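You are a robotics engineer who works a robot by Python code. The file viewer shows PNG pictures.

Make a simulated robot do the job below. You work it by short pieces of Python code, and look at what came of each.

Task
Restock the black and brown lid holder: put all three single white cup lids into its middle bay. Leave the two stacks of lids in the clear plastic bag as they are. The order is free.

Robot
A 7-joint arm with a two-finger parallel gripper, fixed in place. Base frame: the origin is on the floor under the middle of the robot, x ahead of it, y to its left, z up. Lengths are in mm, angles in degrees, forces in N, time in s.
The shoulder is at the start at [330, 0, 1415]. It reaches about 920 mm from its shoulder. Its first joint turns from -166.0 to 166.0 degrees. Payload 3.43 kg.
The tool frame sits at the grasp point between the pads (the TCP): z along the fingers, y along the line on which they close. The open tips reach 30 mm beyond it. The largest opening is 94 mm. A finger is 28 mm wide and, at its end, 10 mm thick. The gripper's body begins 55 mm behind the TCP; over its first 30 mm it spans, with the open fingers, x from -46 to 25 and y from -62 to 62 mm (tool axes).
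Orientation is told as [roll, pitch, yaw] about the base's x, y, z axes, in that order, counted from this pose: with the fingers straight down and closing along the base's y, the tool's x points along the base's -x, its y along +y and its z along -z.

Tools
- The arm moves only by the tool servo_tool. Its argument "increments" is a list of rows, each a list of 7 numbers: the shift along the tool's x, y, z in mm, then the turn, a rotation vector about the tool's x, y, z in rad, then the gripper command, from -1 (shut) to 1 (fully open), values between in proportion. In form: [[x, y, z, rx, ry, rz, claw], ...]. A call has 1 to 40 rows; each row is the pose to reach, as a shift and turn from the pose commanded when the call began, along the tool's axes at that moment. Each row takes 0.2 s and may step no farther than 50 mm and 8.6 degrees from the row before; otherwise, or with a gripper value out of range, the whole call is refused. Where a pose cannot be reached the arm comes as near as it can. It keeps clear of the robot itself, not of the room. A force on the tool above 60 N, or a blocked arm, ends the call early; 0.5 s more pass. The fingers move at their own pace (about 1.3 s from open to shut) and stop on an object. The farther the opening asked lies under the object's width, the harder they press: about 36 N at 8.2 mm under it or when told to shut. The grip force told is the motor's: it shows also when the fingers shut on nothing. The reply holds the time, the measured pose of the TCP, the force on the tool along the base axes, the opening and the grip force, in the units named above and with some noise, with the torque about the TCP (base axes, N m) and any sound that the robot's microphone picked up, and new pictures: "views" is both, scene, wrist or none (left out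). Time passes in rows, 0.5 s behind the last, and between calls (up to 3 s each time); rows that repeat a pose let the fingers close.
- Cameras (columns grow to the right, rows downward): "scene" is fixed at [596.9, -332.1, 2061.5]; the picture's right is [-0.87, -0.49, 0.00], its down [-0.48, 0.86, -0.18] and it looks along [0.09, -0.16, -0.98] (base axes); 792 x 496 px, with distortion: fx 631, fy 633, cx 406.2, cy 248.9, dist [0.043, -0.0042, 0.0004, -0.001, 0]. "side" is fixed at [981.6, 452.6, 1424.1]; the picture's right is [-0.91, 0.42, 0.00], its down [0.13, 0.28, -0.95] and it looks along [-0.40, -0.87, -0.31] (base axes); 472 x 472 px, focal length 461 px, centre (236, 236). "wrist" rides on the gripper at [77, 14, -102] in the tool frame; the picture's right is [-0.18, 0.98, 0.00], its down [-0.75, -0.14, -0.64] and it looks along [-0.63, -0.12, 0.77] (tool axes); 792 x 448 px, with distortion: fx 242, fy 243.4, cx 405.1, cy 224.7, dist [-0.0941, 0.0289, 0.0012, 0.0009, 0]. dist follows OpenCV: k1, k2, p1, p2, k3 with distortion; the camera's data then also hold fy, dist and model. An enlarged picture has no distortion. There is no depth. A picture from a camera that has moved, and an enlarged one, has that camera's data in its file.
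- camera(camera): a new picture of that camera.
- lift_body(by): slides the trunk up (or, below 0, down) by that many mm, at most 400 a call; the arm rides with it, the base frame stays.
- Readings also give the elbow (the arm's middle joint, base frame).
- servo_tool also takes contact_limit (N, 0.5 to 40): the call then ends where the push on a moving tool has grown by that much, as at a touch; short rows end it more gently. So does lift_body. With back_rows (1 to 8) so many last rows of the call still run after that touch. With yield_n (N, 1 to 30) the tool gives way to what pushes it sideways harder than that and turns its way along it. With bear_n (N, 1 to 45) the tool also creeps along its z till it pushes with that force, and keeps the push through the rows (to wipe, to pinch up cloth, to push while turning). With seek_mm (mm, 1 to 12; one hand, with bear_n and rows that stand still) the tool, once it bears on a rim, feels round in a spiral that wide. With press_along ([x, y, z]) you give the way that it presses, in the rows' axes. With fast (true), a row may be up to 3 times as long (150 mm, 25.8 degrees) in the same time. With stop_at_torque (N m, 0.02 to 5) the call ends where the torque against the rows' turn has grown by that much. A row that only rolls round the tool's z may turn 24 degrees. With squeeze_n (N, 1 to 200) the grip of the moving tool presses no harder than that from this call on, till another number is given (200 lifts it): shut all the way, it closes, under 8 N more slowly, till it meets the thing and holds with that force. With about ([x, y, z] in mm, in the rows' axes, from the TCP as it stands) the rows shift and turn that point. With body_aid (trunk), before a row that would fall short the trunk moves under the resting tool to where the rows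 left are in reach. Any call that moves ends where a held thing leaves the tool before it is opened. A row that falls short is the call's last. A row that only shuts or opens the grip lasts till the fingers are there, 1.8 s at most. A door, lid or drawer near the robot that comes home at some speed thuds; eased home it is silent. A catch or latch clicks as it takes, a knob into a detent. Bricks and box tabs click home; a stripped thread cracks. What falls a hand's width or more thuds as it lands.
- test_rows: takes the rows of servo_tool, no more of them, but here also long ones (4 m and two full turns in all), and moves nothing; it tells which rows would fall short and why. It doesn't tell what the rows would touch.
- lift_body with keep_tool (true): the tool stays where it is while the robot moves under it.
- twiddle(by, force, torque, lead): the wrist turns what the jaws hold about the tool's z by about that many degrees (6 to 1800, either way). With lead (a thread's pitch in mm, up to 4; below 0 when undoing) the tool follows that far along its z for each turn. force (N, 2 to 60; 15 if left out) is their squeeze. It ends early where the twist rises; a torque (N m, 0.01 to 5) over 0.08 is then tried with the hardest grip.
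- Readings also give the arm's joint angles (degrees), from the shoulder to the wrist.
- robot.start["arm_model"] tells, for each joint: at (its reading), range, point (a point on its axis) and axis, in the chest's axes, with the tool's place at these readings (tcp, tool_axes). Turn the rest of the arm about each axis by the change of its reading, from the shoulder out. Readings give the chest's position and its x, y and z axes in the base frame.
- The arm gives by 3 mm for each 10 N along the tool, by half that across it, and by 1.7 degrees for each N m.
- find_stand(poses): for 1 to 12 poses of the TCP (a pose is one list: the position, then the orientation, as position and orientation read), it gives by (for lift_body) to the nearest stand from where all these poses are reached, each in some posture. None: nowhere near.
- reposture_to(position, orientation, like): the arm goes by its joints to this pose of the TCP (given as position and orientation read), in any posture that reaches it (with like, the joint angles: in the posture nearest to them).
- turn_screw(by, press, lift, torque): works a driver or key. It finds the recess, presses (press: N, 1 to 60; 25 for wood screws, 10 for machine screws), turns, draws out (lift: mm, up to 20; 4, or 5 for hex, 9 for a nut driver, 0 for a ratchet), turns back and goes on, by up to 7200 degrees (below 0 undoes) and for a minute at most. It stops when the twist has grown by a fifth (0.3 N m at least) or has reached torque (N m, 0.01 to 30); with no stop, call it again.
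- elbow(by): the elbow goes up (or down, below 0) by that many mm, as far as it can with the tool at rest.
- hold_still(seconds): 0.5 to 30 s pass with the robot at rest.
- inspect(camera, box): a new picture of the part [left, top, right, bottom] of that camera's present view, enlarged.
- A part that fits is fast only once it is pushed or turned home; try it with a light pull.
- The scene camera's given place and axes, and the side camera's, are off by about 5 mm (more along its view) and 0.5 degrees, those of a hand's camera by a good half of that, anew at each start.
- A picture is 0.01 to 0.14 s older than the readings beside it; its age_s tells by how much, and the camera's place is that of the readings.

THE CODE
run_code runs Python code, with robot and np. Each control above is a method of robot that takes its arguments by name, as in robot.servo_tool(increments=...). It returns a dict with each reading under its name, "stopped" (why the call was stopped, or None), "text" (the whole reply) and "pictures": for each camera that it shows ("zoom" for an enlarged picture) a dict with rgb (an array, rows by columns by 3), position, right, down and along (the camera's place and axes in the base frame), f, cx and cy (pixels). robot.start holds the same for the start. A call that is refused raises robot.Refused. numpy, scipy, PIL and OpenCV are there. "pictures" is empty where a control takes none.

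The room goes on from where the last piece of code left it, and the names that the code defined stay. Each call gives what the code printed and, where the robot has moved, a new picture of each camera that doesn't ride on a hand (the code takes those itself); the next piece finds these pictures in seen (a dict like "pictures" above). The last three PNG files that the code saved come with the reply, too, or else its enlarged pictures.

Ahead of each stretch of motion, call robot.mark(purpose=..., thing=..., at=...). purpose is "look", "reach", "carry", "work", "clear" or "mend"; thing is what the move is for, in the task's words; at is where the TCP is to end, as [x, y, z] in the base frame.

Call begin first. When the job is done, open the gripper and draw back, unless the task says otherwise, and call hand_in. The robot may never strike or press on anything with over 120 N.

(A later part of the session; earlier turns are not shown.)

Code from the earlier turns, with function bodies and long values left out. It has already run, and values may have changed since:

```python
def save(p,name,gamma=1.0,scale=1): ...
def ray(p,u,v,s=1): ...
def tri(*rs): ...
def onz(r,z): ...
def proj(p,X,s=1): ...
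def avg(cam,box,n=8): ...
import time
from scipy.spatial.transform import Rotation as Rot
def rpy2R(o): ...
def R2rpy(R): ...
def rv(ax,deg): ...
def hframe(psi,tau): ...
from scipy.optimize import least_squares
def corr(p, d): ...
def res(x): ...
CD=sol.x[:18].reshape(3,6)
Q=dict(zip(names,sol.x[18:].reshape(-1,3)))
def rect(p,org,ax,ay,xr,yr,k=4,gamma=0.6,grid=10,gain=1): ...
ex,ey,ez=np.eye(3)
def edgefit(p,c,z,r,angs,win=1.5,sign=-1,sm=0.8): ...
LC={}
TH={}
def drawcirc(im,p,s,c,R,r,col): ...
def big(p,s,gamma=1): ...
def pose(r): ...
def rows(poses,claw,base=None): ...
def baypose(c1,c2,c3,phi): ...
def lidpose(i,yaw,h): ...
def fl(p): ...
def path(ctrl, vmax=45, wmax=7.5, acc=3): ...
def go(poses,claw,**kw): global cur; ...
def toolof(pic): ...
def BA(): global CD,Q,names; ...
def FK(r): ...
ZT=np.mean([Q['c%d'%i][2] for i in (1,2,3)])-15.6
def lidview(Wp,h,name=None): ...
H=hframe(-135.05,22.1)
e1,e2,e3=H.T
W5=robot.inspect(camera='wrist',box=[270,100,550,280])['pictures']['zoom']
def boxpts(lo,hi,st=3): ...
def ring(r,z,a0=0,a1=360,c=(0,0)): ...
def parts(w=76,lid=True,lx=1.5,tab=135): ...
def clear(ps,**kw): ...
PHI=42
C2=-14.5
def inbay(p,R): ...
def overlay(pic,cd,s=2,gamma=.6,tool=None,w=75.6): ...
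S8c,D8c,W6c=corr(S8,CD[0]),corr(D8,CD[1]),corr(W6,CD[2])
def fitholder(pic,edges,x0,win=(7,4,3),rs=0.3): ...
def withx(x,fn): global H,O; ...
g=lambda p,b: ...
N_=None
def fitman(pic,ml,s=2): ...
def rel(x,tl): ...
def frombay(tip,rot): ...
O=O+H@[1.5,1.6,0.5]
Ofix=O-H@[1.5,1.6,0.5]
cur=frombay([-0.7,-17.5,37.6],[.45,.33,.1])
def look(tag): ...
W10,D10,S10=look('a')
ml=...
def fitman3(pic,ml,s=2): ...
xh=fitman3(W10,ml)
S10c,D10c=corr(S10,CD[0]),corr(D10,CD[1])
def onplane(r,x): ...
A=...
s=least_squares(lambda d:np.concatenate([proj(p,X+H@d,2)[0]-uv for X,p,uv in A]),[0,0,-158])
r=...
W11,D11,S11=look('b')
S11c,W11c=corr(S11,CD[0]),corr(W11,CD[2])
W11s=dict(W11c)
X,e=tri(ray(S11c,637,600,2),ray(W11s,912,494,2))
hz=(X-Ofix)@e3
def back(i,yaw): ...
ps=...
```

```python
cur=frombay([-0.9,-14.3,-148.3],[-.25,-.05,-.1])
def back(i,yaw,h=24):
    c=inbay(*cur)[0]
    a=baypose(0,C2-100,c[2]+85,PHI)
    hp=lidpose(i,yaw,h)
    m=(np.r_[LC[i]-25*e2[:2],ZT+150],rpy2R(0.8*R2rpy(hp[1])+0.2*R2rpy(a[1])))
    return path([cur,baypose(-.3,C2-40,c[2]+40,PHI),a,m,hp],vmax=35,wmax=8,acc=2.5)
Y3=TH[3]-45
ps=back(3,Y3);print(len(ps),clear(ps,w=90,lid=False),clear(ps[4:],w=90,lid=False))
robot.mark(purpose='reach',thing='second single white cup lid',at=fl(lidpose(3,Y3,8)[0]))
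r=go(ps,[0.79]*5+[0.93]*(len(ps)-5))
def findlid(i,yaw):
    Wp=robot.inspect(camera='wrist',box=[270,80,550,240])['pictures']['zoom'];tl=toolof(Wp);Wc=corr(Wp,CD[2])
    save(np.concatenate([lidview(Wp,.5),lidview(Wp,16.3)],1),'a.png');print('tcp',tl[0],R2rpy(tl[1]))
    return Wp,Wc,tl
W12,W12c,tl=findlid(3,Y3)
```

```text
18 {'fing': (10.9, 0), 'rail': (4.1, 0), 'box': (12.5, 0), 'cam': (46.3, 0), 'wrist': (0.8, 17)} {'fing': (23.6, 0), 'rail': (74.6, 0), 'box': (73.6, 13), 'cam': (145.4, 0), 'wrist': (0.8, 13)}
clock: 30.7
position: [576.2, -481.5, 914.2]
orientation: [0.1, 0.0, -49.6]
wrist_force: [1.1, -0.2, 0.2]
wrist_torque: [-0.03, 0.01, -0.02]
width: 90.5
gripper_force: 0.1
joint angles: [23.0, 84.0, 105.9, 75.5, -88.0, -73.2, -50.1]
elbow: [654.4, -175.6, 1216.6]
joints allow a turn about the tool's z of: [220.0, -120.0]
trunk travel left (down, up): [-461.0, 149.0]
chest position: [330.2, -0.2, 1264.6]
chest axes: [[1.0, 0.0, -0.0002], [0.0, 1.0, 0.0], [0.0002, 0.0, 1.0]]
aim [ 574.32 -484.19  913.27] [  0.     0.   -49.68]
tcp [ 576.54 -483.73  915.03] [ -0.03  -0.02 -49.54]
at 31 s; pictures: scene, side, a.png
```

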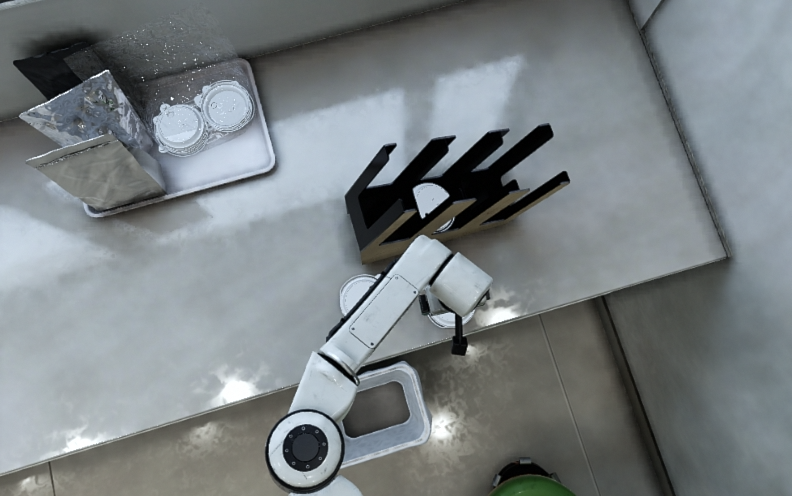

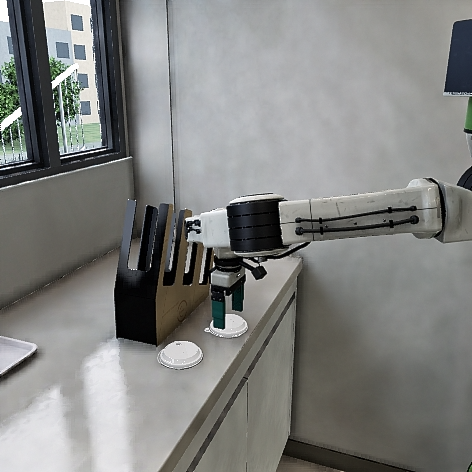

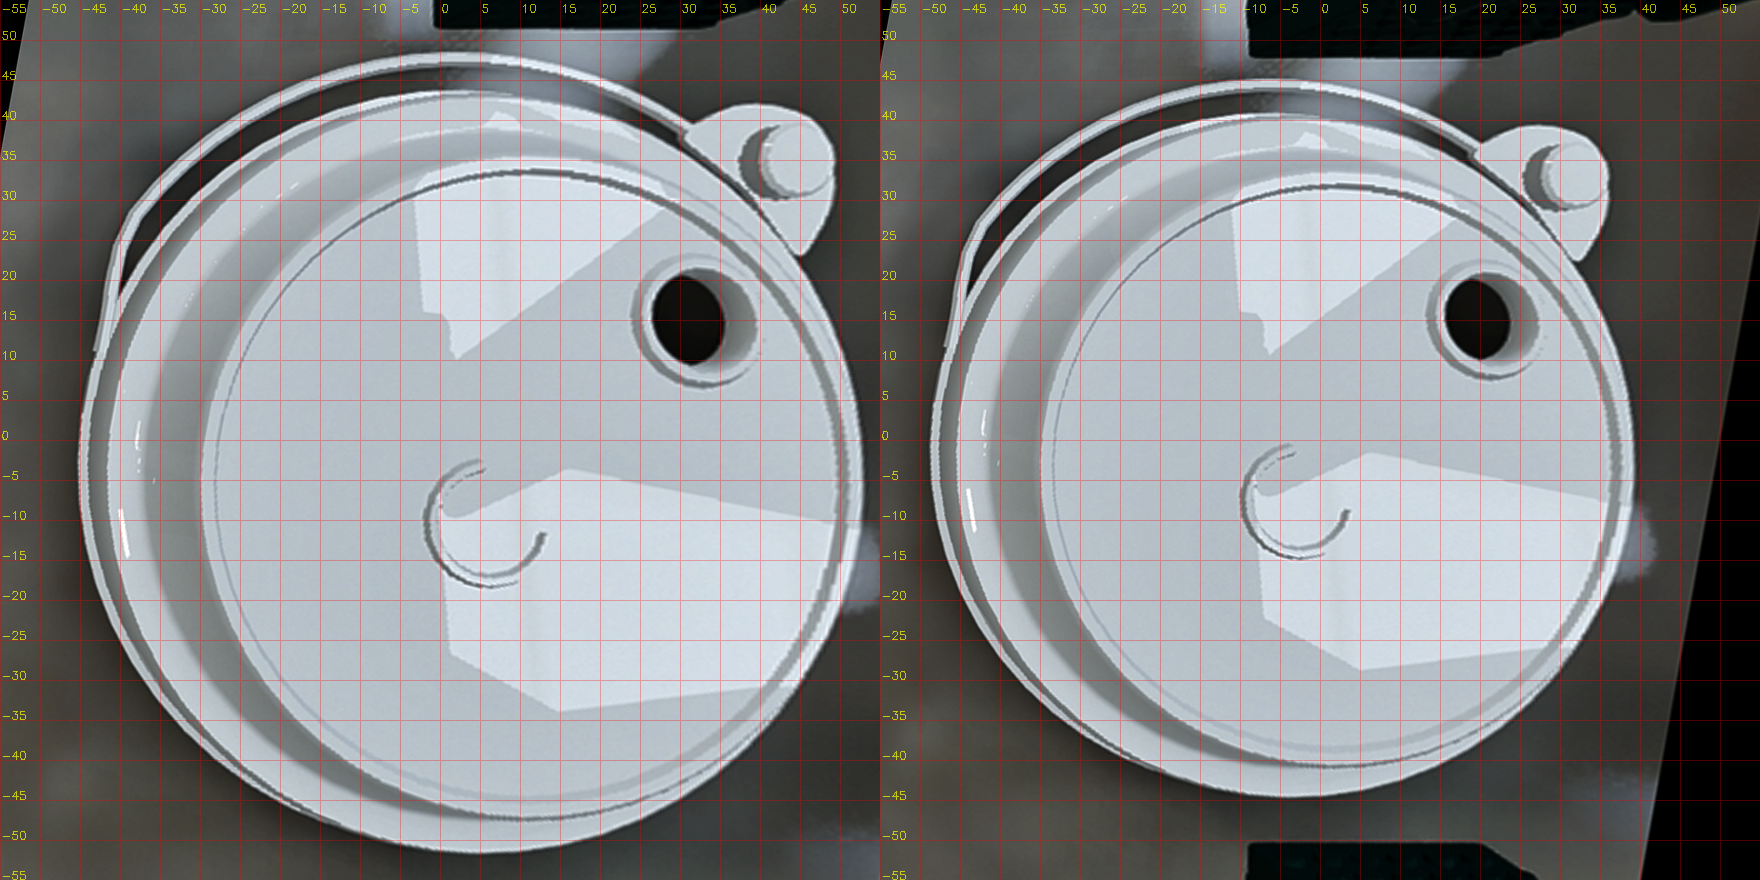

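```python
Rz=rv(ez,R2rpy(tl[1])[2]);d=Rz@[1.7,-3.6,0]
tgt=cur[0]+d+[0,0,-17]
r=go(path([cur,(cur[0]+d+[0,0,-7],cur[1]),(tgt,cur[1])],vmax=4.5,acc=1.5),0.93,contact_limit=2.5)
W13=robot.inspect(camera='wrist',box=[270,100,550,280])['pictures']['zoom'];save(W13,'a.png',1.,2);print(toolof(W13)[0])
D13=robot.inspect(camera='side',box=[188,280,268,360])['pictures']['zoom'];save(D13,'d.png',1,2)
```

```text
clock: 32.3
position: [571.5, -485.5, 898.0]
orientation: [0.0, 0.0, -49.4]
wrist_force: [0.1, -0.1, 0.5]
wrist_torque: [0.0, 0.0, 0.0]
width: 90.5
gripper_force: 0.1
joint angles: [24.0, 82.3, 106.2, 74.0, -86.9, -72.4, -50.0]
elbow: [649.9, -179.0, 1206.3]
joints allow a turn about the tool's z of: [220.0, -120.0]
trunk travel left (down, up): [-461.0, 149.0]
chest position: [330.2, -0.2, 1264.6]
chest axes: [[1.0, 0.0, -0.0002], [0.0, 1.0, 0.0001], [0.0002, -0.0001, 1.0]]
aim [ 572.68 -487.82  896.27] [  0.     0.   -49.68]
[ 572.47 -484.33  898.37]
at 32 s; pictures: scene, side, a.png, d.png
```

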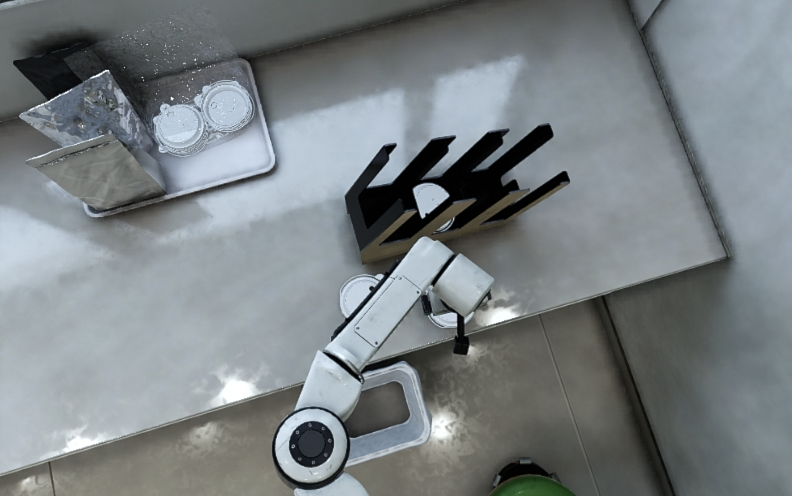

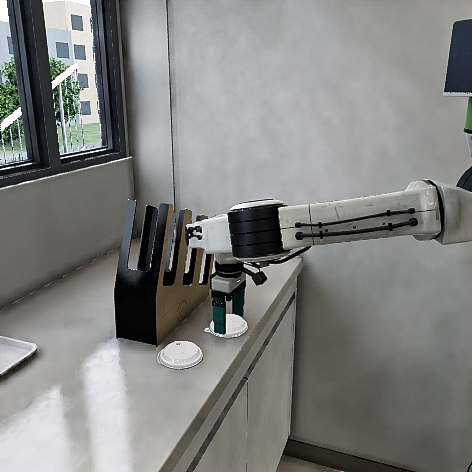

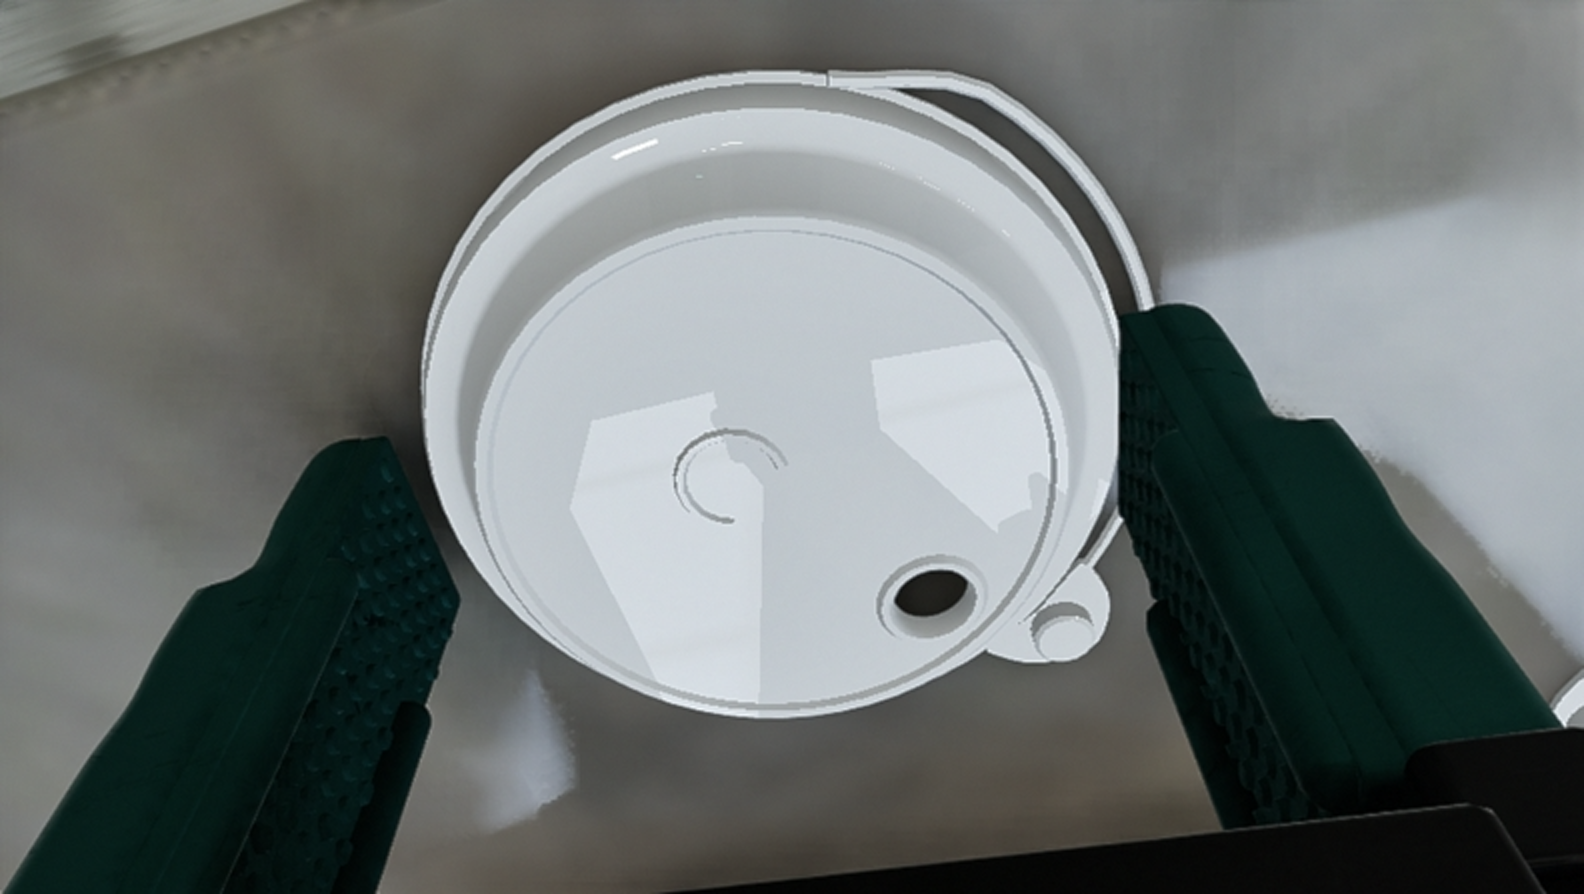

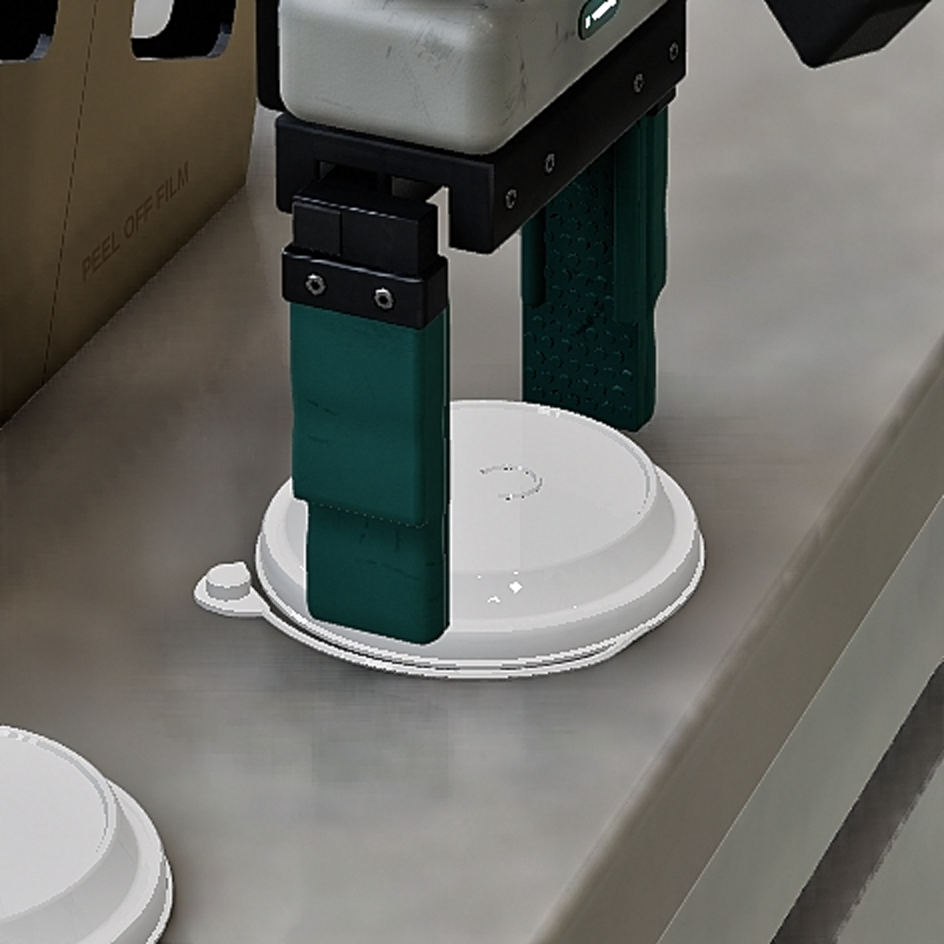

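```python
g=(cur[0]+[0,0,-1]+cur[1]@[-.5,.8,0],cur[1])
r=go([g,g],[0.93,-1],squeeze_n=6)
W14=robot.inspect(camera='wrist',box=[270,100,550,280])['pictures']['zoom'];t5=toolof(W14);print(t5[0],R2rpy(t5[1]))
def inhand(Wp,z=37.5):
    t=toolof(Wp);return rect(corr(Wp,CD[2]),t[0]+t[1]@[0,0,z],t[1][:,0],t[1][:,1],(-55,55),(-55,55),k=8,gamma=1.5,grid=5)
save(np.concatenate([inhand(W5),inhand(W14)],1),'a.png')
```

```text
clock: 33.9
position: [571.9, -485.8, 897.5]
orientation: [-0.3, 0.0, -49.6]
wrist_force: [-0.8, 1.9, 5.1]
wrist_torque: [-0.09, 0.11, 0.0]
width: 76.5
gripper_force: 5.0
joint angles: [23.8, 82.1, 106.0, 73.8, -86.8, -72.2, -49.7]
elbow: [649.6, -182.8, 1204.6]
joints allow a turn about the tool's z of: [220.0, -120.0]
trunk travel left (down, up): [-461.0, 149.0]
chest position: [330.1, 0.0, 1264.7]
chest axes: [[1.0, 0.0, -0.0001], [0.0, 1.0, 0.0], [0.0001, 0.0, 1.0]]
aim [ 573.61 -487.68  895.27] [  0.     0.   -49.68]
[ 573.38 -485.14  898.23] [ -0.35  -0.11 -49.57]
at 34 s; pictures: scene, side, a.png
```

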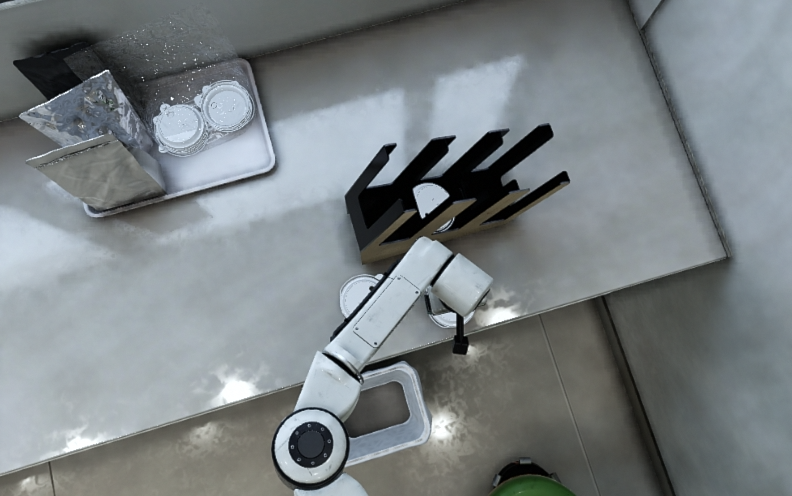

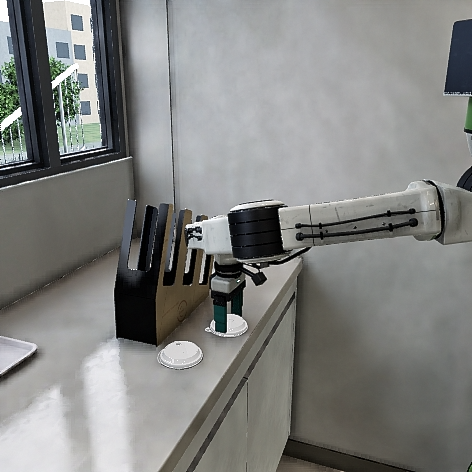

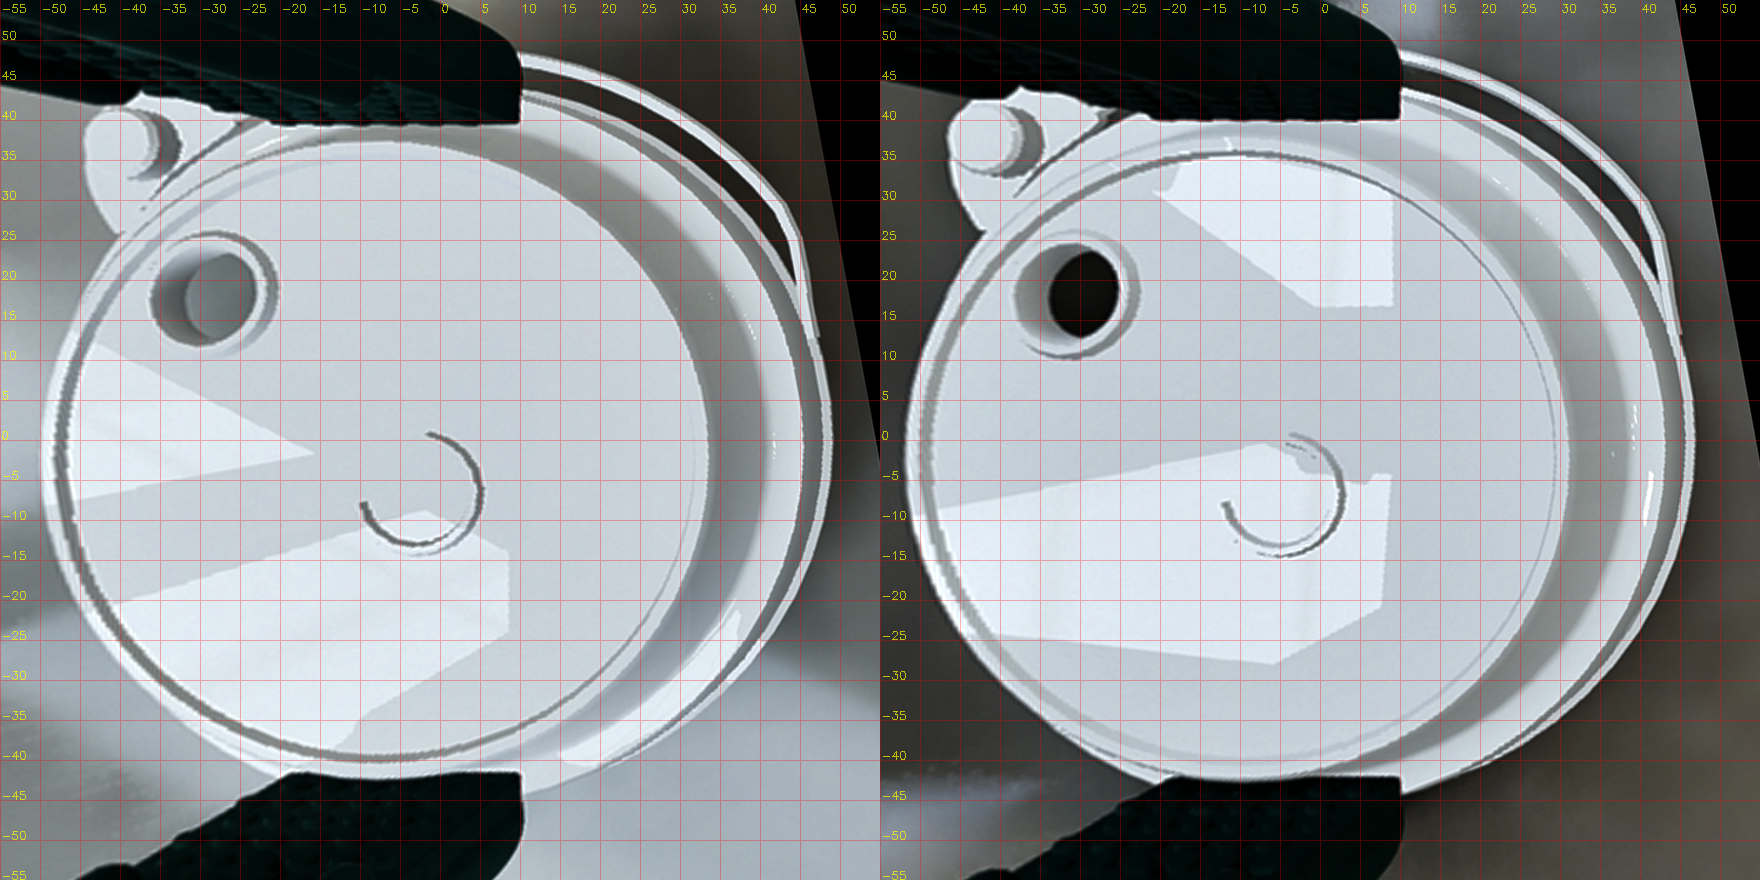

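```python
cur=[np.array([572.7,-485.0,897.1]),rpy2R([0,0,-49.55])]
robot.mark(purpose='carry',thing='second single white cup lid',at=fl(baypose(0,C2,-149,PHI)[0]))
m=baypose(0,-150,80,PHI)
ps=path([cur,(cur[0]+[0,0,80]-8*e2,rpy2R([0,0,-42])),(m[0],rpy2R([-30,-22,25])),baypose(.6,C2,85,PHI),baypose(.6,C2,42,PHI)],vmax=42,wmax=7.8,acc=2.5)
print(len(ps),clear(ps,lx=0),clear(ps[3:-3],lx=0));print(np.array([(p-205*R[:,2]-O)@H for p,R in ps]).round(0).T)
t=robot.test_rows(increments=rows(ps,-1))['text'];print(t)
c=clear(ps[3:-3],lx=0)
if t.startswith('every') and min(c[k][0] for k in ('lid','tab','fing'))>15:
    r=go(ps,-1)
    W15=robot.inspect(camera='wrist',box=[290,40,610,240])['pictures']['zoom'];tl=toolof(W15);print(inbay(*tl),inbay(*pose(r)))
    save(overlay(W15,CD[2],tool=tl),'a.png')
    D15=robot.inspect(camera='side',box=[135,160,235,260])['pictures']['zoom'];save(D15,'b.png',.7,2)
    S15=robot.inspect(camera='scene',box=[410,120,542,230])['pictures']['zoom'];save(S15,'c.png',.6,2)
```

```text
17 {'fing': (18.3, 16), 'rail': (90.1, 16), 'box': (75.6, 0), 'cam': (128.8, 16), 'wrist': (2.5, 0), 'lid': (15.6, 16), 'tab': (9.0, 16)} {'fing': (69.3, 5), 'rail': (93.3, 2), 'box': (82.0, 0), 'cam': (168.2, 0), 'wrist': (26.5, 0), 'lid': (60.5, 10), 'tab': (58.8, 10)}
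[[ -77.  -87.  -98. -106. -110. -111. -108. -101.  -91.  -78.  -63.  -45.
   -28.  -15.   -4.    0.    1.]
 [-177. -180. -187. -196. -207. -219. -231. -244. -256. -264. -267. -264.
  -248. -217. -184. -172. -172.]
 [ -37.  -13.   20.   50.   77.  103.  128.  153.  177.  202.  225.  245.
   260.  261.  247.  225.  217.]]
every row is in reach
clock: 35.5
position: [539.9, -512.0, 1046.5]
orientation: [-9.3, -7.0, -21.3]
wrist_force: [-0.2, -0.5, -0.6]
wrist_torque: [0.03, -0.01, -0.04]
width: 65.8
gripper_force: 0.5
joint angles: [21.7, 95.2, 97.6, 87.7, -88.8, -73.0, -88.3]
elbow: [658.9, -173.4, 1295.7]
joints allow a turn about the tool's z of: [260.0, -80.0]
trunk travel left (down, up): [-460.0, 150.0]
chest position: [330.3, -0.2, 1264.1]
chest axes: [[1.0, 0.0001, -0.0003], [-0.0001, 1.0, 0.0001], [0.0003, -0.0001, 1.0]]
stopped in row 6: the held thing left the tool; the commanded pose is now the measured one
aim [ 594.19 -662.43 1178.58] [-42.   -22.1   44.95]
(array([  -0.31, -173.64, -110.38]), array([-12.22,   5.2 , -65.28])) (array([   1.24, -174.13, -109.71]), array([-12.37,   5.25, -65.34]))
at 36 s; pictures: scene, side, a.png, b.png, c.png
```

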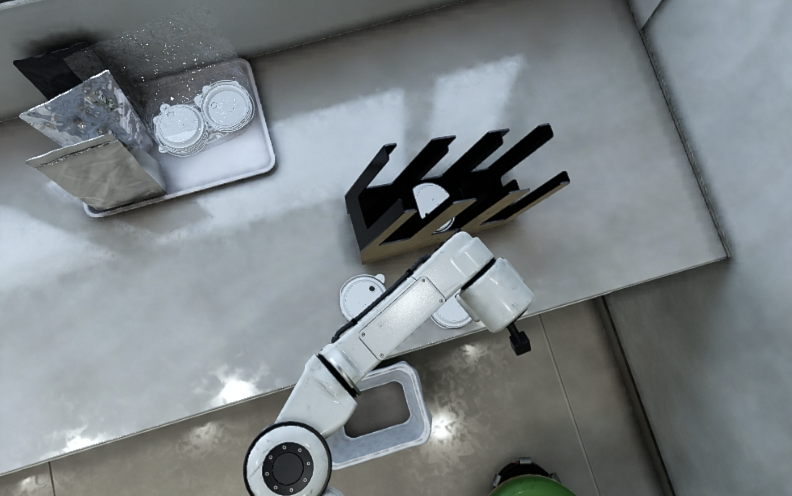

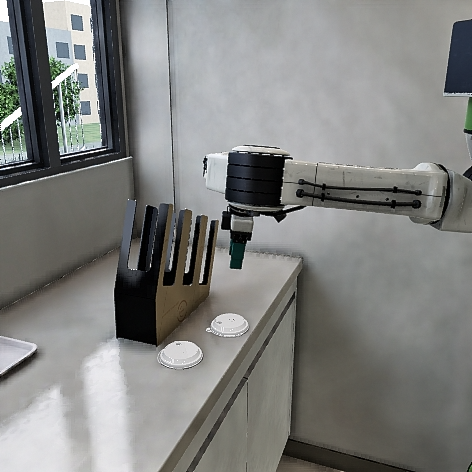

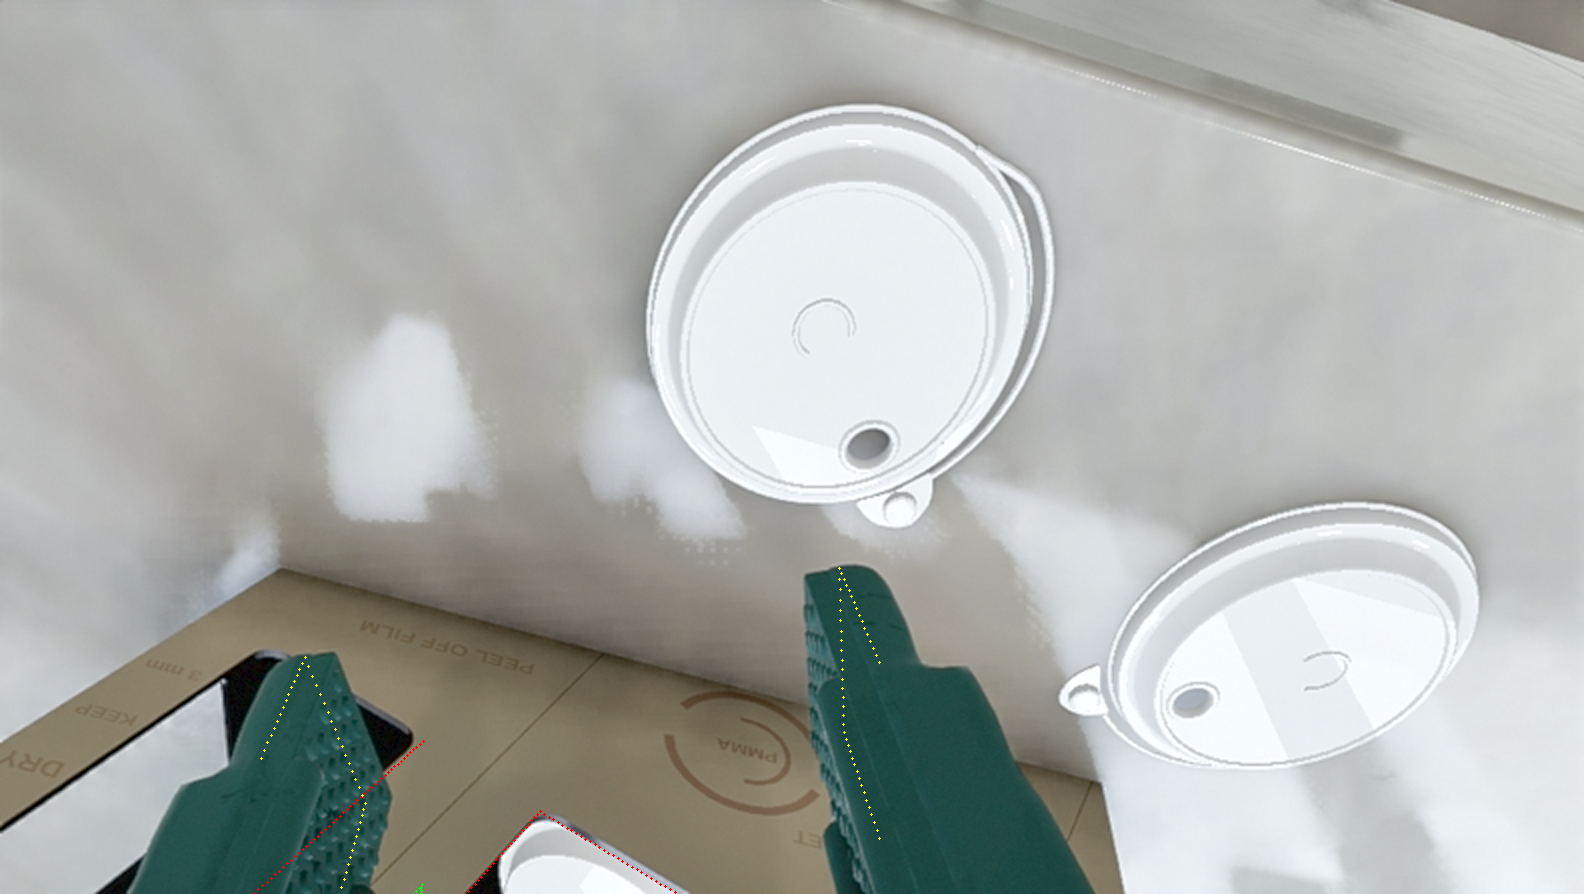

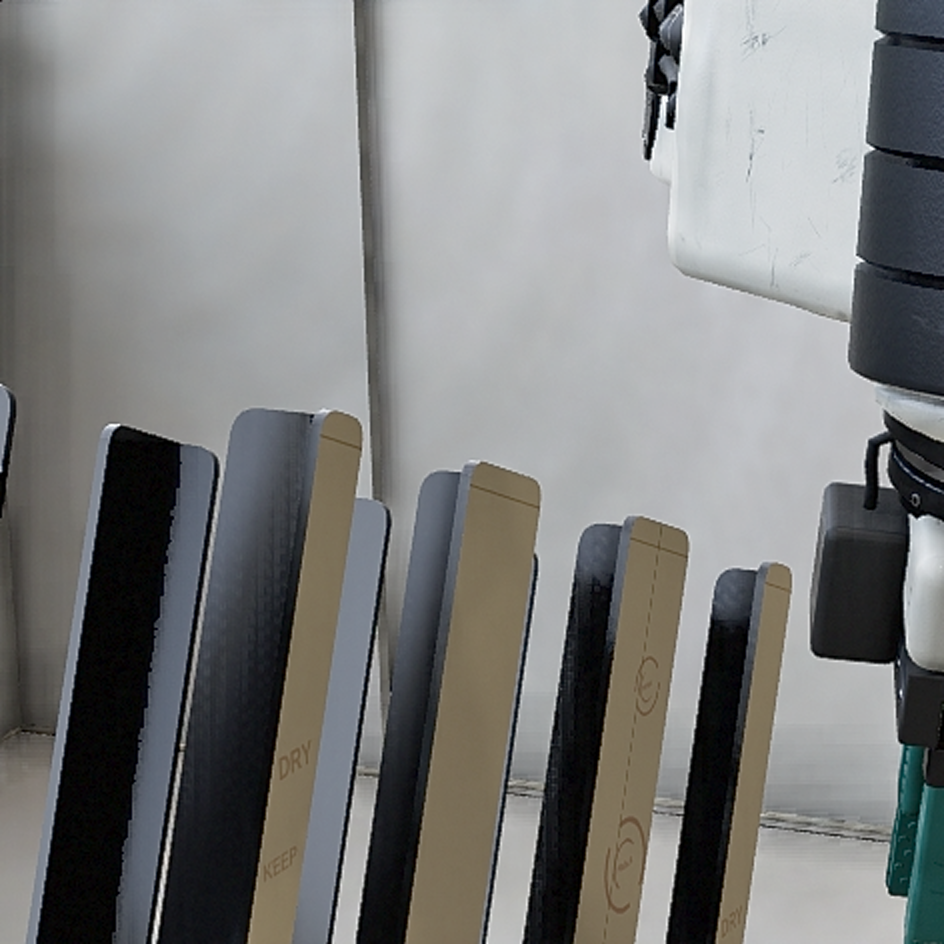

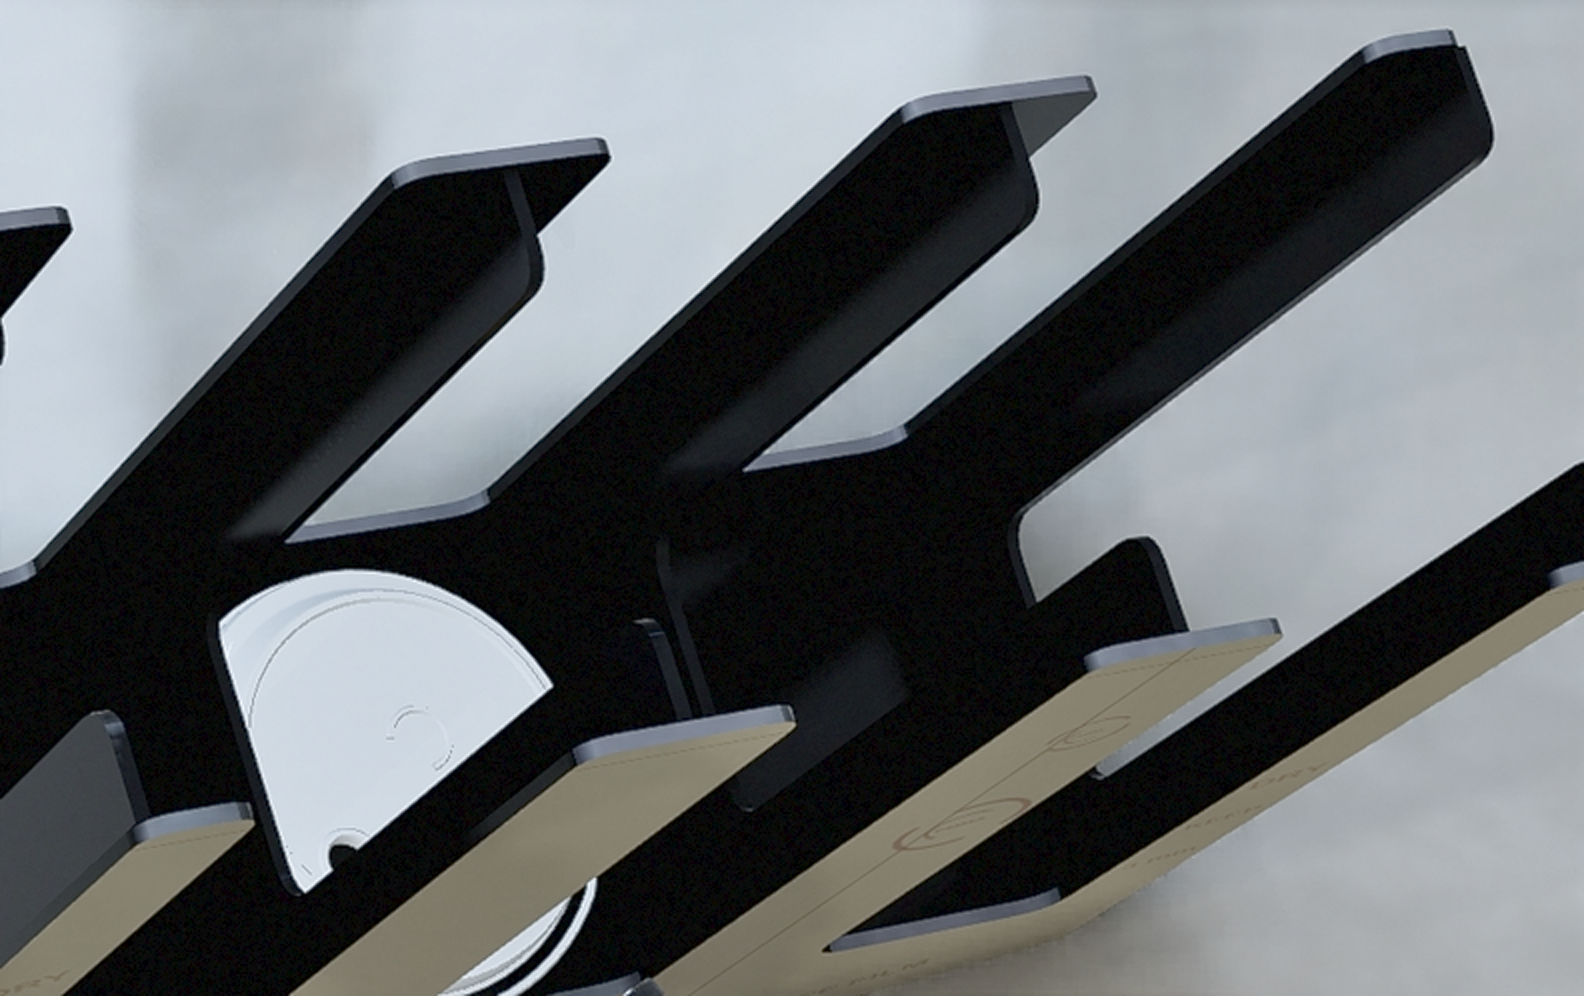

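```python
W15c=corr(W15,CD[2])
D16=robot.inspect(camera='side',box=[188,280,268,360])['pictures']['zoom'];save(D16,'d.png',1.8,2)
h=onz(ray(W15c,867,445,2),ZT+16.5);c=onz(ray(W15c,824,328,2),ZT+15.6);print(h,c,np.degrees(np.arctan2(*(h-c)[1::-1])),Q['hole3'],Q['c3'])
h2=onz(ray(W15c,1191,701,2),ZT+16.5);c2=onz(ray(W15c,1322,671,2),ZT+15.6);print(h2,c2,Q['hole2'],Q['c2'])
for p,R in ps[:7]:print(p+38*R[:,2]-[572.7,-485,859.1],R2rpy(R))
W16=robot.inspect(camera='wrist',box=[290,40,610,240])['pictures']['zoom'];save(W16,'a.png',1.5,2)
```

```text
[ 597.25 -488.22  875.77] [ 565.18 -486.29  874.87] -3.4443949041084787 [ 600.86 -486.66  875.79] [ 567.75 -483.95  874.59]
[ 719.69 -434.54  875.77] [ 724.04 -401.23  874.87] [ 719.83 -433.66  875.6 ] [ 722.91 -400.8   875.11]
[-0.97  0.47 11.4 ] [ -0.07  -0.05 -48.36]
[-4.32 -0.8  37.9 ] [ -0.76  -0.56 -44.85]
[-10.54  -6.72  72.99] [ -2.58  -1.89 -38.83]
[-17.17 -15.25 104.33] [ -4.91  -3.6  -32.42]
[-23.73 -25.2  133.16] [ -7.53  -5.52 -25.83]
[-30.07 -35.98 160.34] [-10.34  -7.59 -19.11]
[-36.12 -47.24 186.4 ] [-13.31  -9.76 -12.3 ]
at 39 s; pictures: d.png, a.png
```

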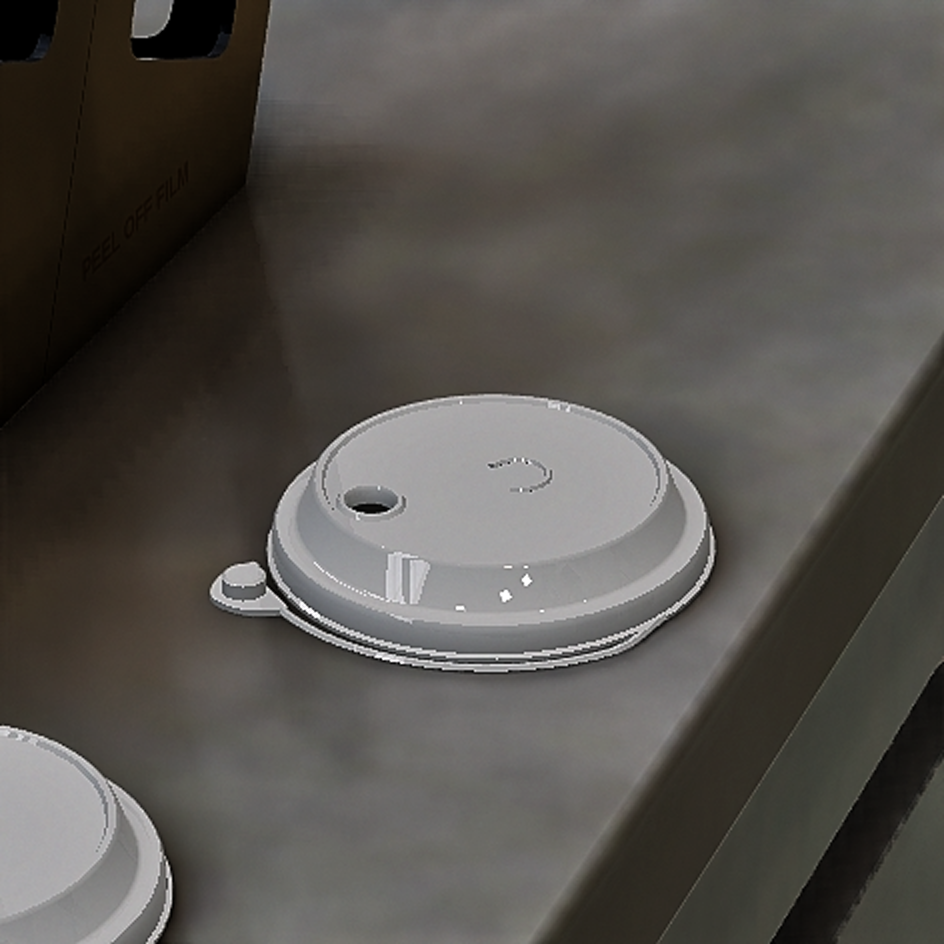

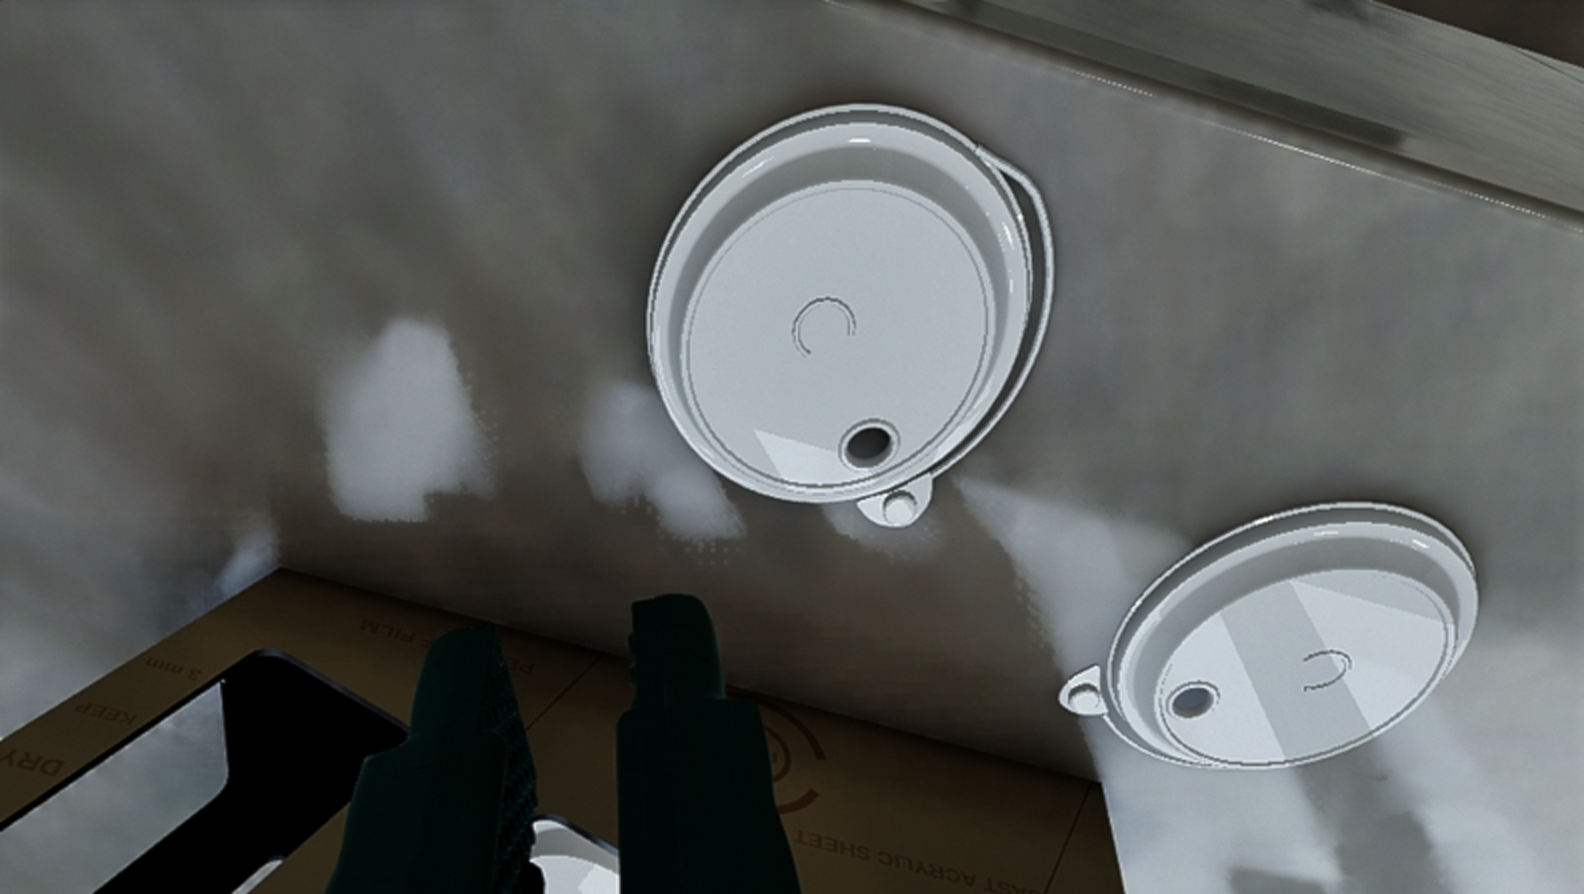

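```python
def sim2d(cases,T=0.9,dt=4e-5):
    # own rough side-view sketch of the release; cases: (grip,c2,c3,n_below,mu,below_c2)
    C=np.array(cases,float);n=len(C);ph=np.radians(PHI)
    prof=np.array([(47,0),(46,7),(41,8.3),(37.5,16.3)]);o=np.vstack([np.linspace(a,b,6)[:-1] for a,b in zip(prof[:-1],prof[1:])]+[prof[-1:]])
    und=np.c_[np.arange(36,47,1.5),np.zeros(8)]
    Pl=np.vstack([o,o*[-1,1],und,und*[-1,1]])-[0,10];isund=np.arange(len(Pl))>=2*len(o)
    zt=np.array([np.sin(ph),-np.cos(ph)]);yt=np.array([np.cos(ph),np.sin(ph)])
    dome=C[:,0]==0;s0=np.where(dome,8.4,2.5);h0=np.where(dome,41,46.7);h1=np.where(dome,42.3,47.05)
    x=C[:,1:3]+(s0-10)[:,None]*zt;th=np.full(n,ph);v=np.zeros((n,2));w=np.zeros(n);mu=C[:,4];I=650.
    zb=-214.5+(C[:,3]-1)*7.8-np.where(C[:,3]==0,50,0);cb=C[:,5]
    one=np.ones(n)
    for it in range(int(T/dt)):
        h=np.minimum(h1,h0+36*it*dt)
        c,s=np.cos(th)[:,None],np.sin(th)[:,None];rx=c*Pl[:,0]-s*Pl[:,1];ry=s*Pl[:,0]+c*Pl[:,1];X=np.stack([rx+x[:,:1],ry+x[:,1:]],-1)
        ty=C[:,1:3]@yt;tz=C[:,1:3]@zt
        polys=[([(0,1)],[-214.5*one],1,1),([(1,0),(0,1)],[-51*one,-185.5*one],1,1),([(-1,0),(0,1)],[-51*one,-185.5*one],1,1),
         ([yt,zt],[ty-h,tz],0,1.4),([-yt,zt],[-ty-h,tz],0,1.4),
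         ([(1,0),(-1,0),(0,1)],[cb+46,46-cb,zb+7.8],0,1),([(.916,.4),(-.916,.4),(0,1)],[.916*(cb+41)+.4*(zb+8.3),.916*(41-cb)+.4*(zb+8.3),zb+16.3],0,1)]
        F=np.zeros((n,2));F[:,1]=-9810*.927;M=np.zeros(n)
        F-=(mu*9810*.376)[:,None]*v/np.sqrt((v**2).sum(1)+25)[:,None]*(it*dt>.06)
        for N,dv,u,mf in polys:
            N=np.array(N,float);sd=X@N.T-np.array(dv).T[:,None,:];pen=-sd.max(2)
            m=pen>0
            if not u:m&=~isund
            if not m.any():continue
            i,j=np.nonzero(m);nn=N[sd[i,j].argmax(1)];tt=nn[:,::-1]*[-1,1];vel=v[i]+w[i,None]*np.c_[-ry[i,j],rx[i,j]]
            fn=np.maximum(0,1e5*pen[i,j]-200*(vel*nn).sum(1));vt=(vel*tt).sum(1);ft=-np.sign(vt)*np.minimum(mu[i]*mf*fn,abs(vt)*3000)
            f=fn[:,None]*nn+ft[:,None]*tt;np.add.at(F,i,f);np.add.at(M,i,rx[i,j]*f[:,1]-ry[i,j]*f[:,0])
        v+=F*dt;w+=M/I*dt;x+=v*dt;th+=w*dt
    return np.c_[x[:,0],x[:,1]-10,np.degrees(th)]
cs=[(g,c2,c3,nb,mu,4) for g,c2,c3 in ((0,-13,-149),(0,-14.5,-149),(0,-16,-149),(0,-17.5,-149),(0,-19,-149),(1,-11.5,-146),(1,-13.5,-146),(1,-15.5,-146)) for nb in (0,1,2) for mu in (.25,.4,.55)]
t=time.time();out=sim2d(cs,T=.6,dt=5e-5);print(time.time()-t)
for k in range(0,len(cs),3):print(cs[k][:4],out[k:k+3].round(1).tolist())
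```

```text
12.330124139785767
(0, -13, -149, 0) [[2.8, -214.5, -0.0], [2.3, -214.5, 0.0], [1.0, -214.5, 0.0]]
(0, -13, -149, 1) [[3.0, -212.7, 2.1], [2.8, -212.0, 3.0], [1.1, -210.7, 4.8]]
(0, -13, -149, 2) [[0.2, -202.8, 5.7], [-0.8, -202.9, 6.1], [-3.2, -206.1, 10.6]]
(0, -14.5, -149, 0) [[1.3, -214.5, -0.0], [0.8, -214.5, 0.0], [-0.5, -214.5, 0.0]]
(0, -14.5, -149, 1) [[2.4, -211.3, 3.9], [2.8, -212.0, 3.0], [-1.3, -210.2, 5.3]]
(0, -14.5, -149, 2) [[-2.5, -204.5, 8.6], [-3.5, -206.1, 10.6], [-2.7, -205.4, 9.7]]
(0, -16, -149, 0) [[-0.2, -214.5, -0.0], [-0.7, -214.5, 0.0], [-2.0, -214.5, 0.0]]
(0, -16, -149, 1) [[-1.1, -210.2, 5.3], [-0.9, -210.2, 5.3], [-2.4, -210.1, 5.5]]
(0, -16, -149, 2) [[-3.6, -206.1, 10.6], [-3.6, -206.1, 10.6], [-3.2, -206.1, 10.6]]
(0, -17.5, -149, 0) [[-0.4, -214.5, -0.0], [-0.3, -214.5, 0.0], [0.6, -214.5, -0.0]]
(0, -17.5, -149, 1) [[-0.8, -210.2, 5.3], [-1.4, -210.2, 5.3], [-0.3, -210.3, 5.2]]
(0, -17.5, -149, 2) [[-3.5, -206.1, 10.6], [-3.2, -206.1, 10.6], [-3.4, -206.1, 10.6]]
(0, -19, -149, 0) [[2.2, -214.5, -0.0], [0.6, -214.5, 0.0], [-1.0, -214.5, 0.0]]
(0, -19, -149, 1) [[4.0, -214.0, -0.0], [4.0, -214.0, -0.0], [3.2, -213.2, 1.5]]
(0, -19, -149, 2) [[2.1, -203.7, 4.1], [1.4, -203.0, 4.9], [0.7, -203.2, 5.2]]
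(1, -11.5, -146, 0) [[4.0, -214.5, -0.0], [3.7, -214.5, -0.0], [3.7, -214.5, 0.0]]
(1, -11.5, -146, 1) [[4.0, -214.0, -0.0], [4.0, -214.0, -0.0], [3.0, -212.6, 2.2]]
(1, -11.5, -146, 2) [[4.0, -206.2, -0.0], [4.0, -206.2, 0.0], [2.4, -203.5, 3.9]]
(1, -13.5, -146, 0) [[2.2, -214.5, -0.0], [3.7, -214.5, 0.0], [2.7, -214.5, 0.0]]
(1, -13.5, -146, 1) [[4.0, -214.0, 0.0], [3.8, -213.9, 0.2], [1.4, -210.7, 4.8]]
(1, -13.5, -146, 2) [[4.0, -206.2, -0.0], [2.8, -204.2, 3.0], [0.7, -203.2, 5.2]]
(1, -15.5, -146, 0) [[3.7, -214.5, 0.0], [3.0, -214.5, -0.0], [0.7, -214.5, 0.0]]
(1, -15.5, -146, 1) [[4.0, -214.0, 0.0], [2.4, -211.3, 3.9], [4.0, -214.0, 0.0]]
(1, -15.5, -146, 2) [[2.1, -203.7, 4.1], [0.7, -203.2, 5.2], [2.0, -203.6, 4.2]]
at 39 s; pictures: none, as the robot has not moved
```

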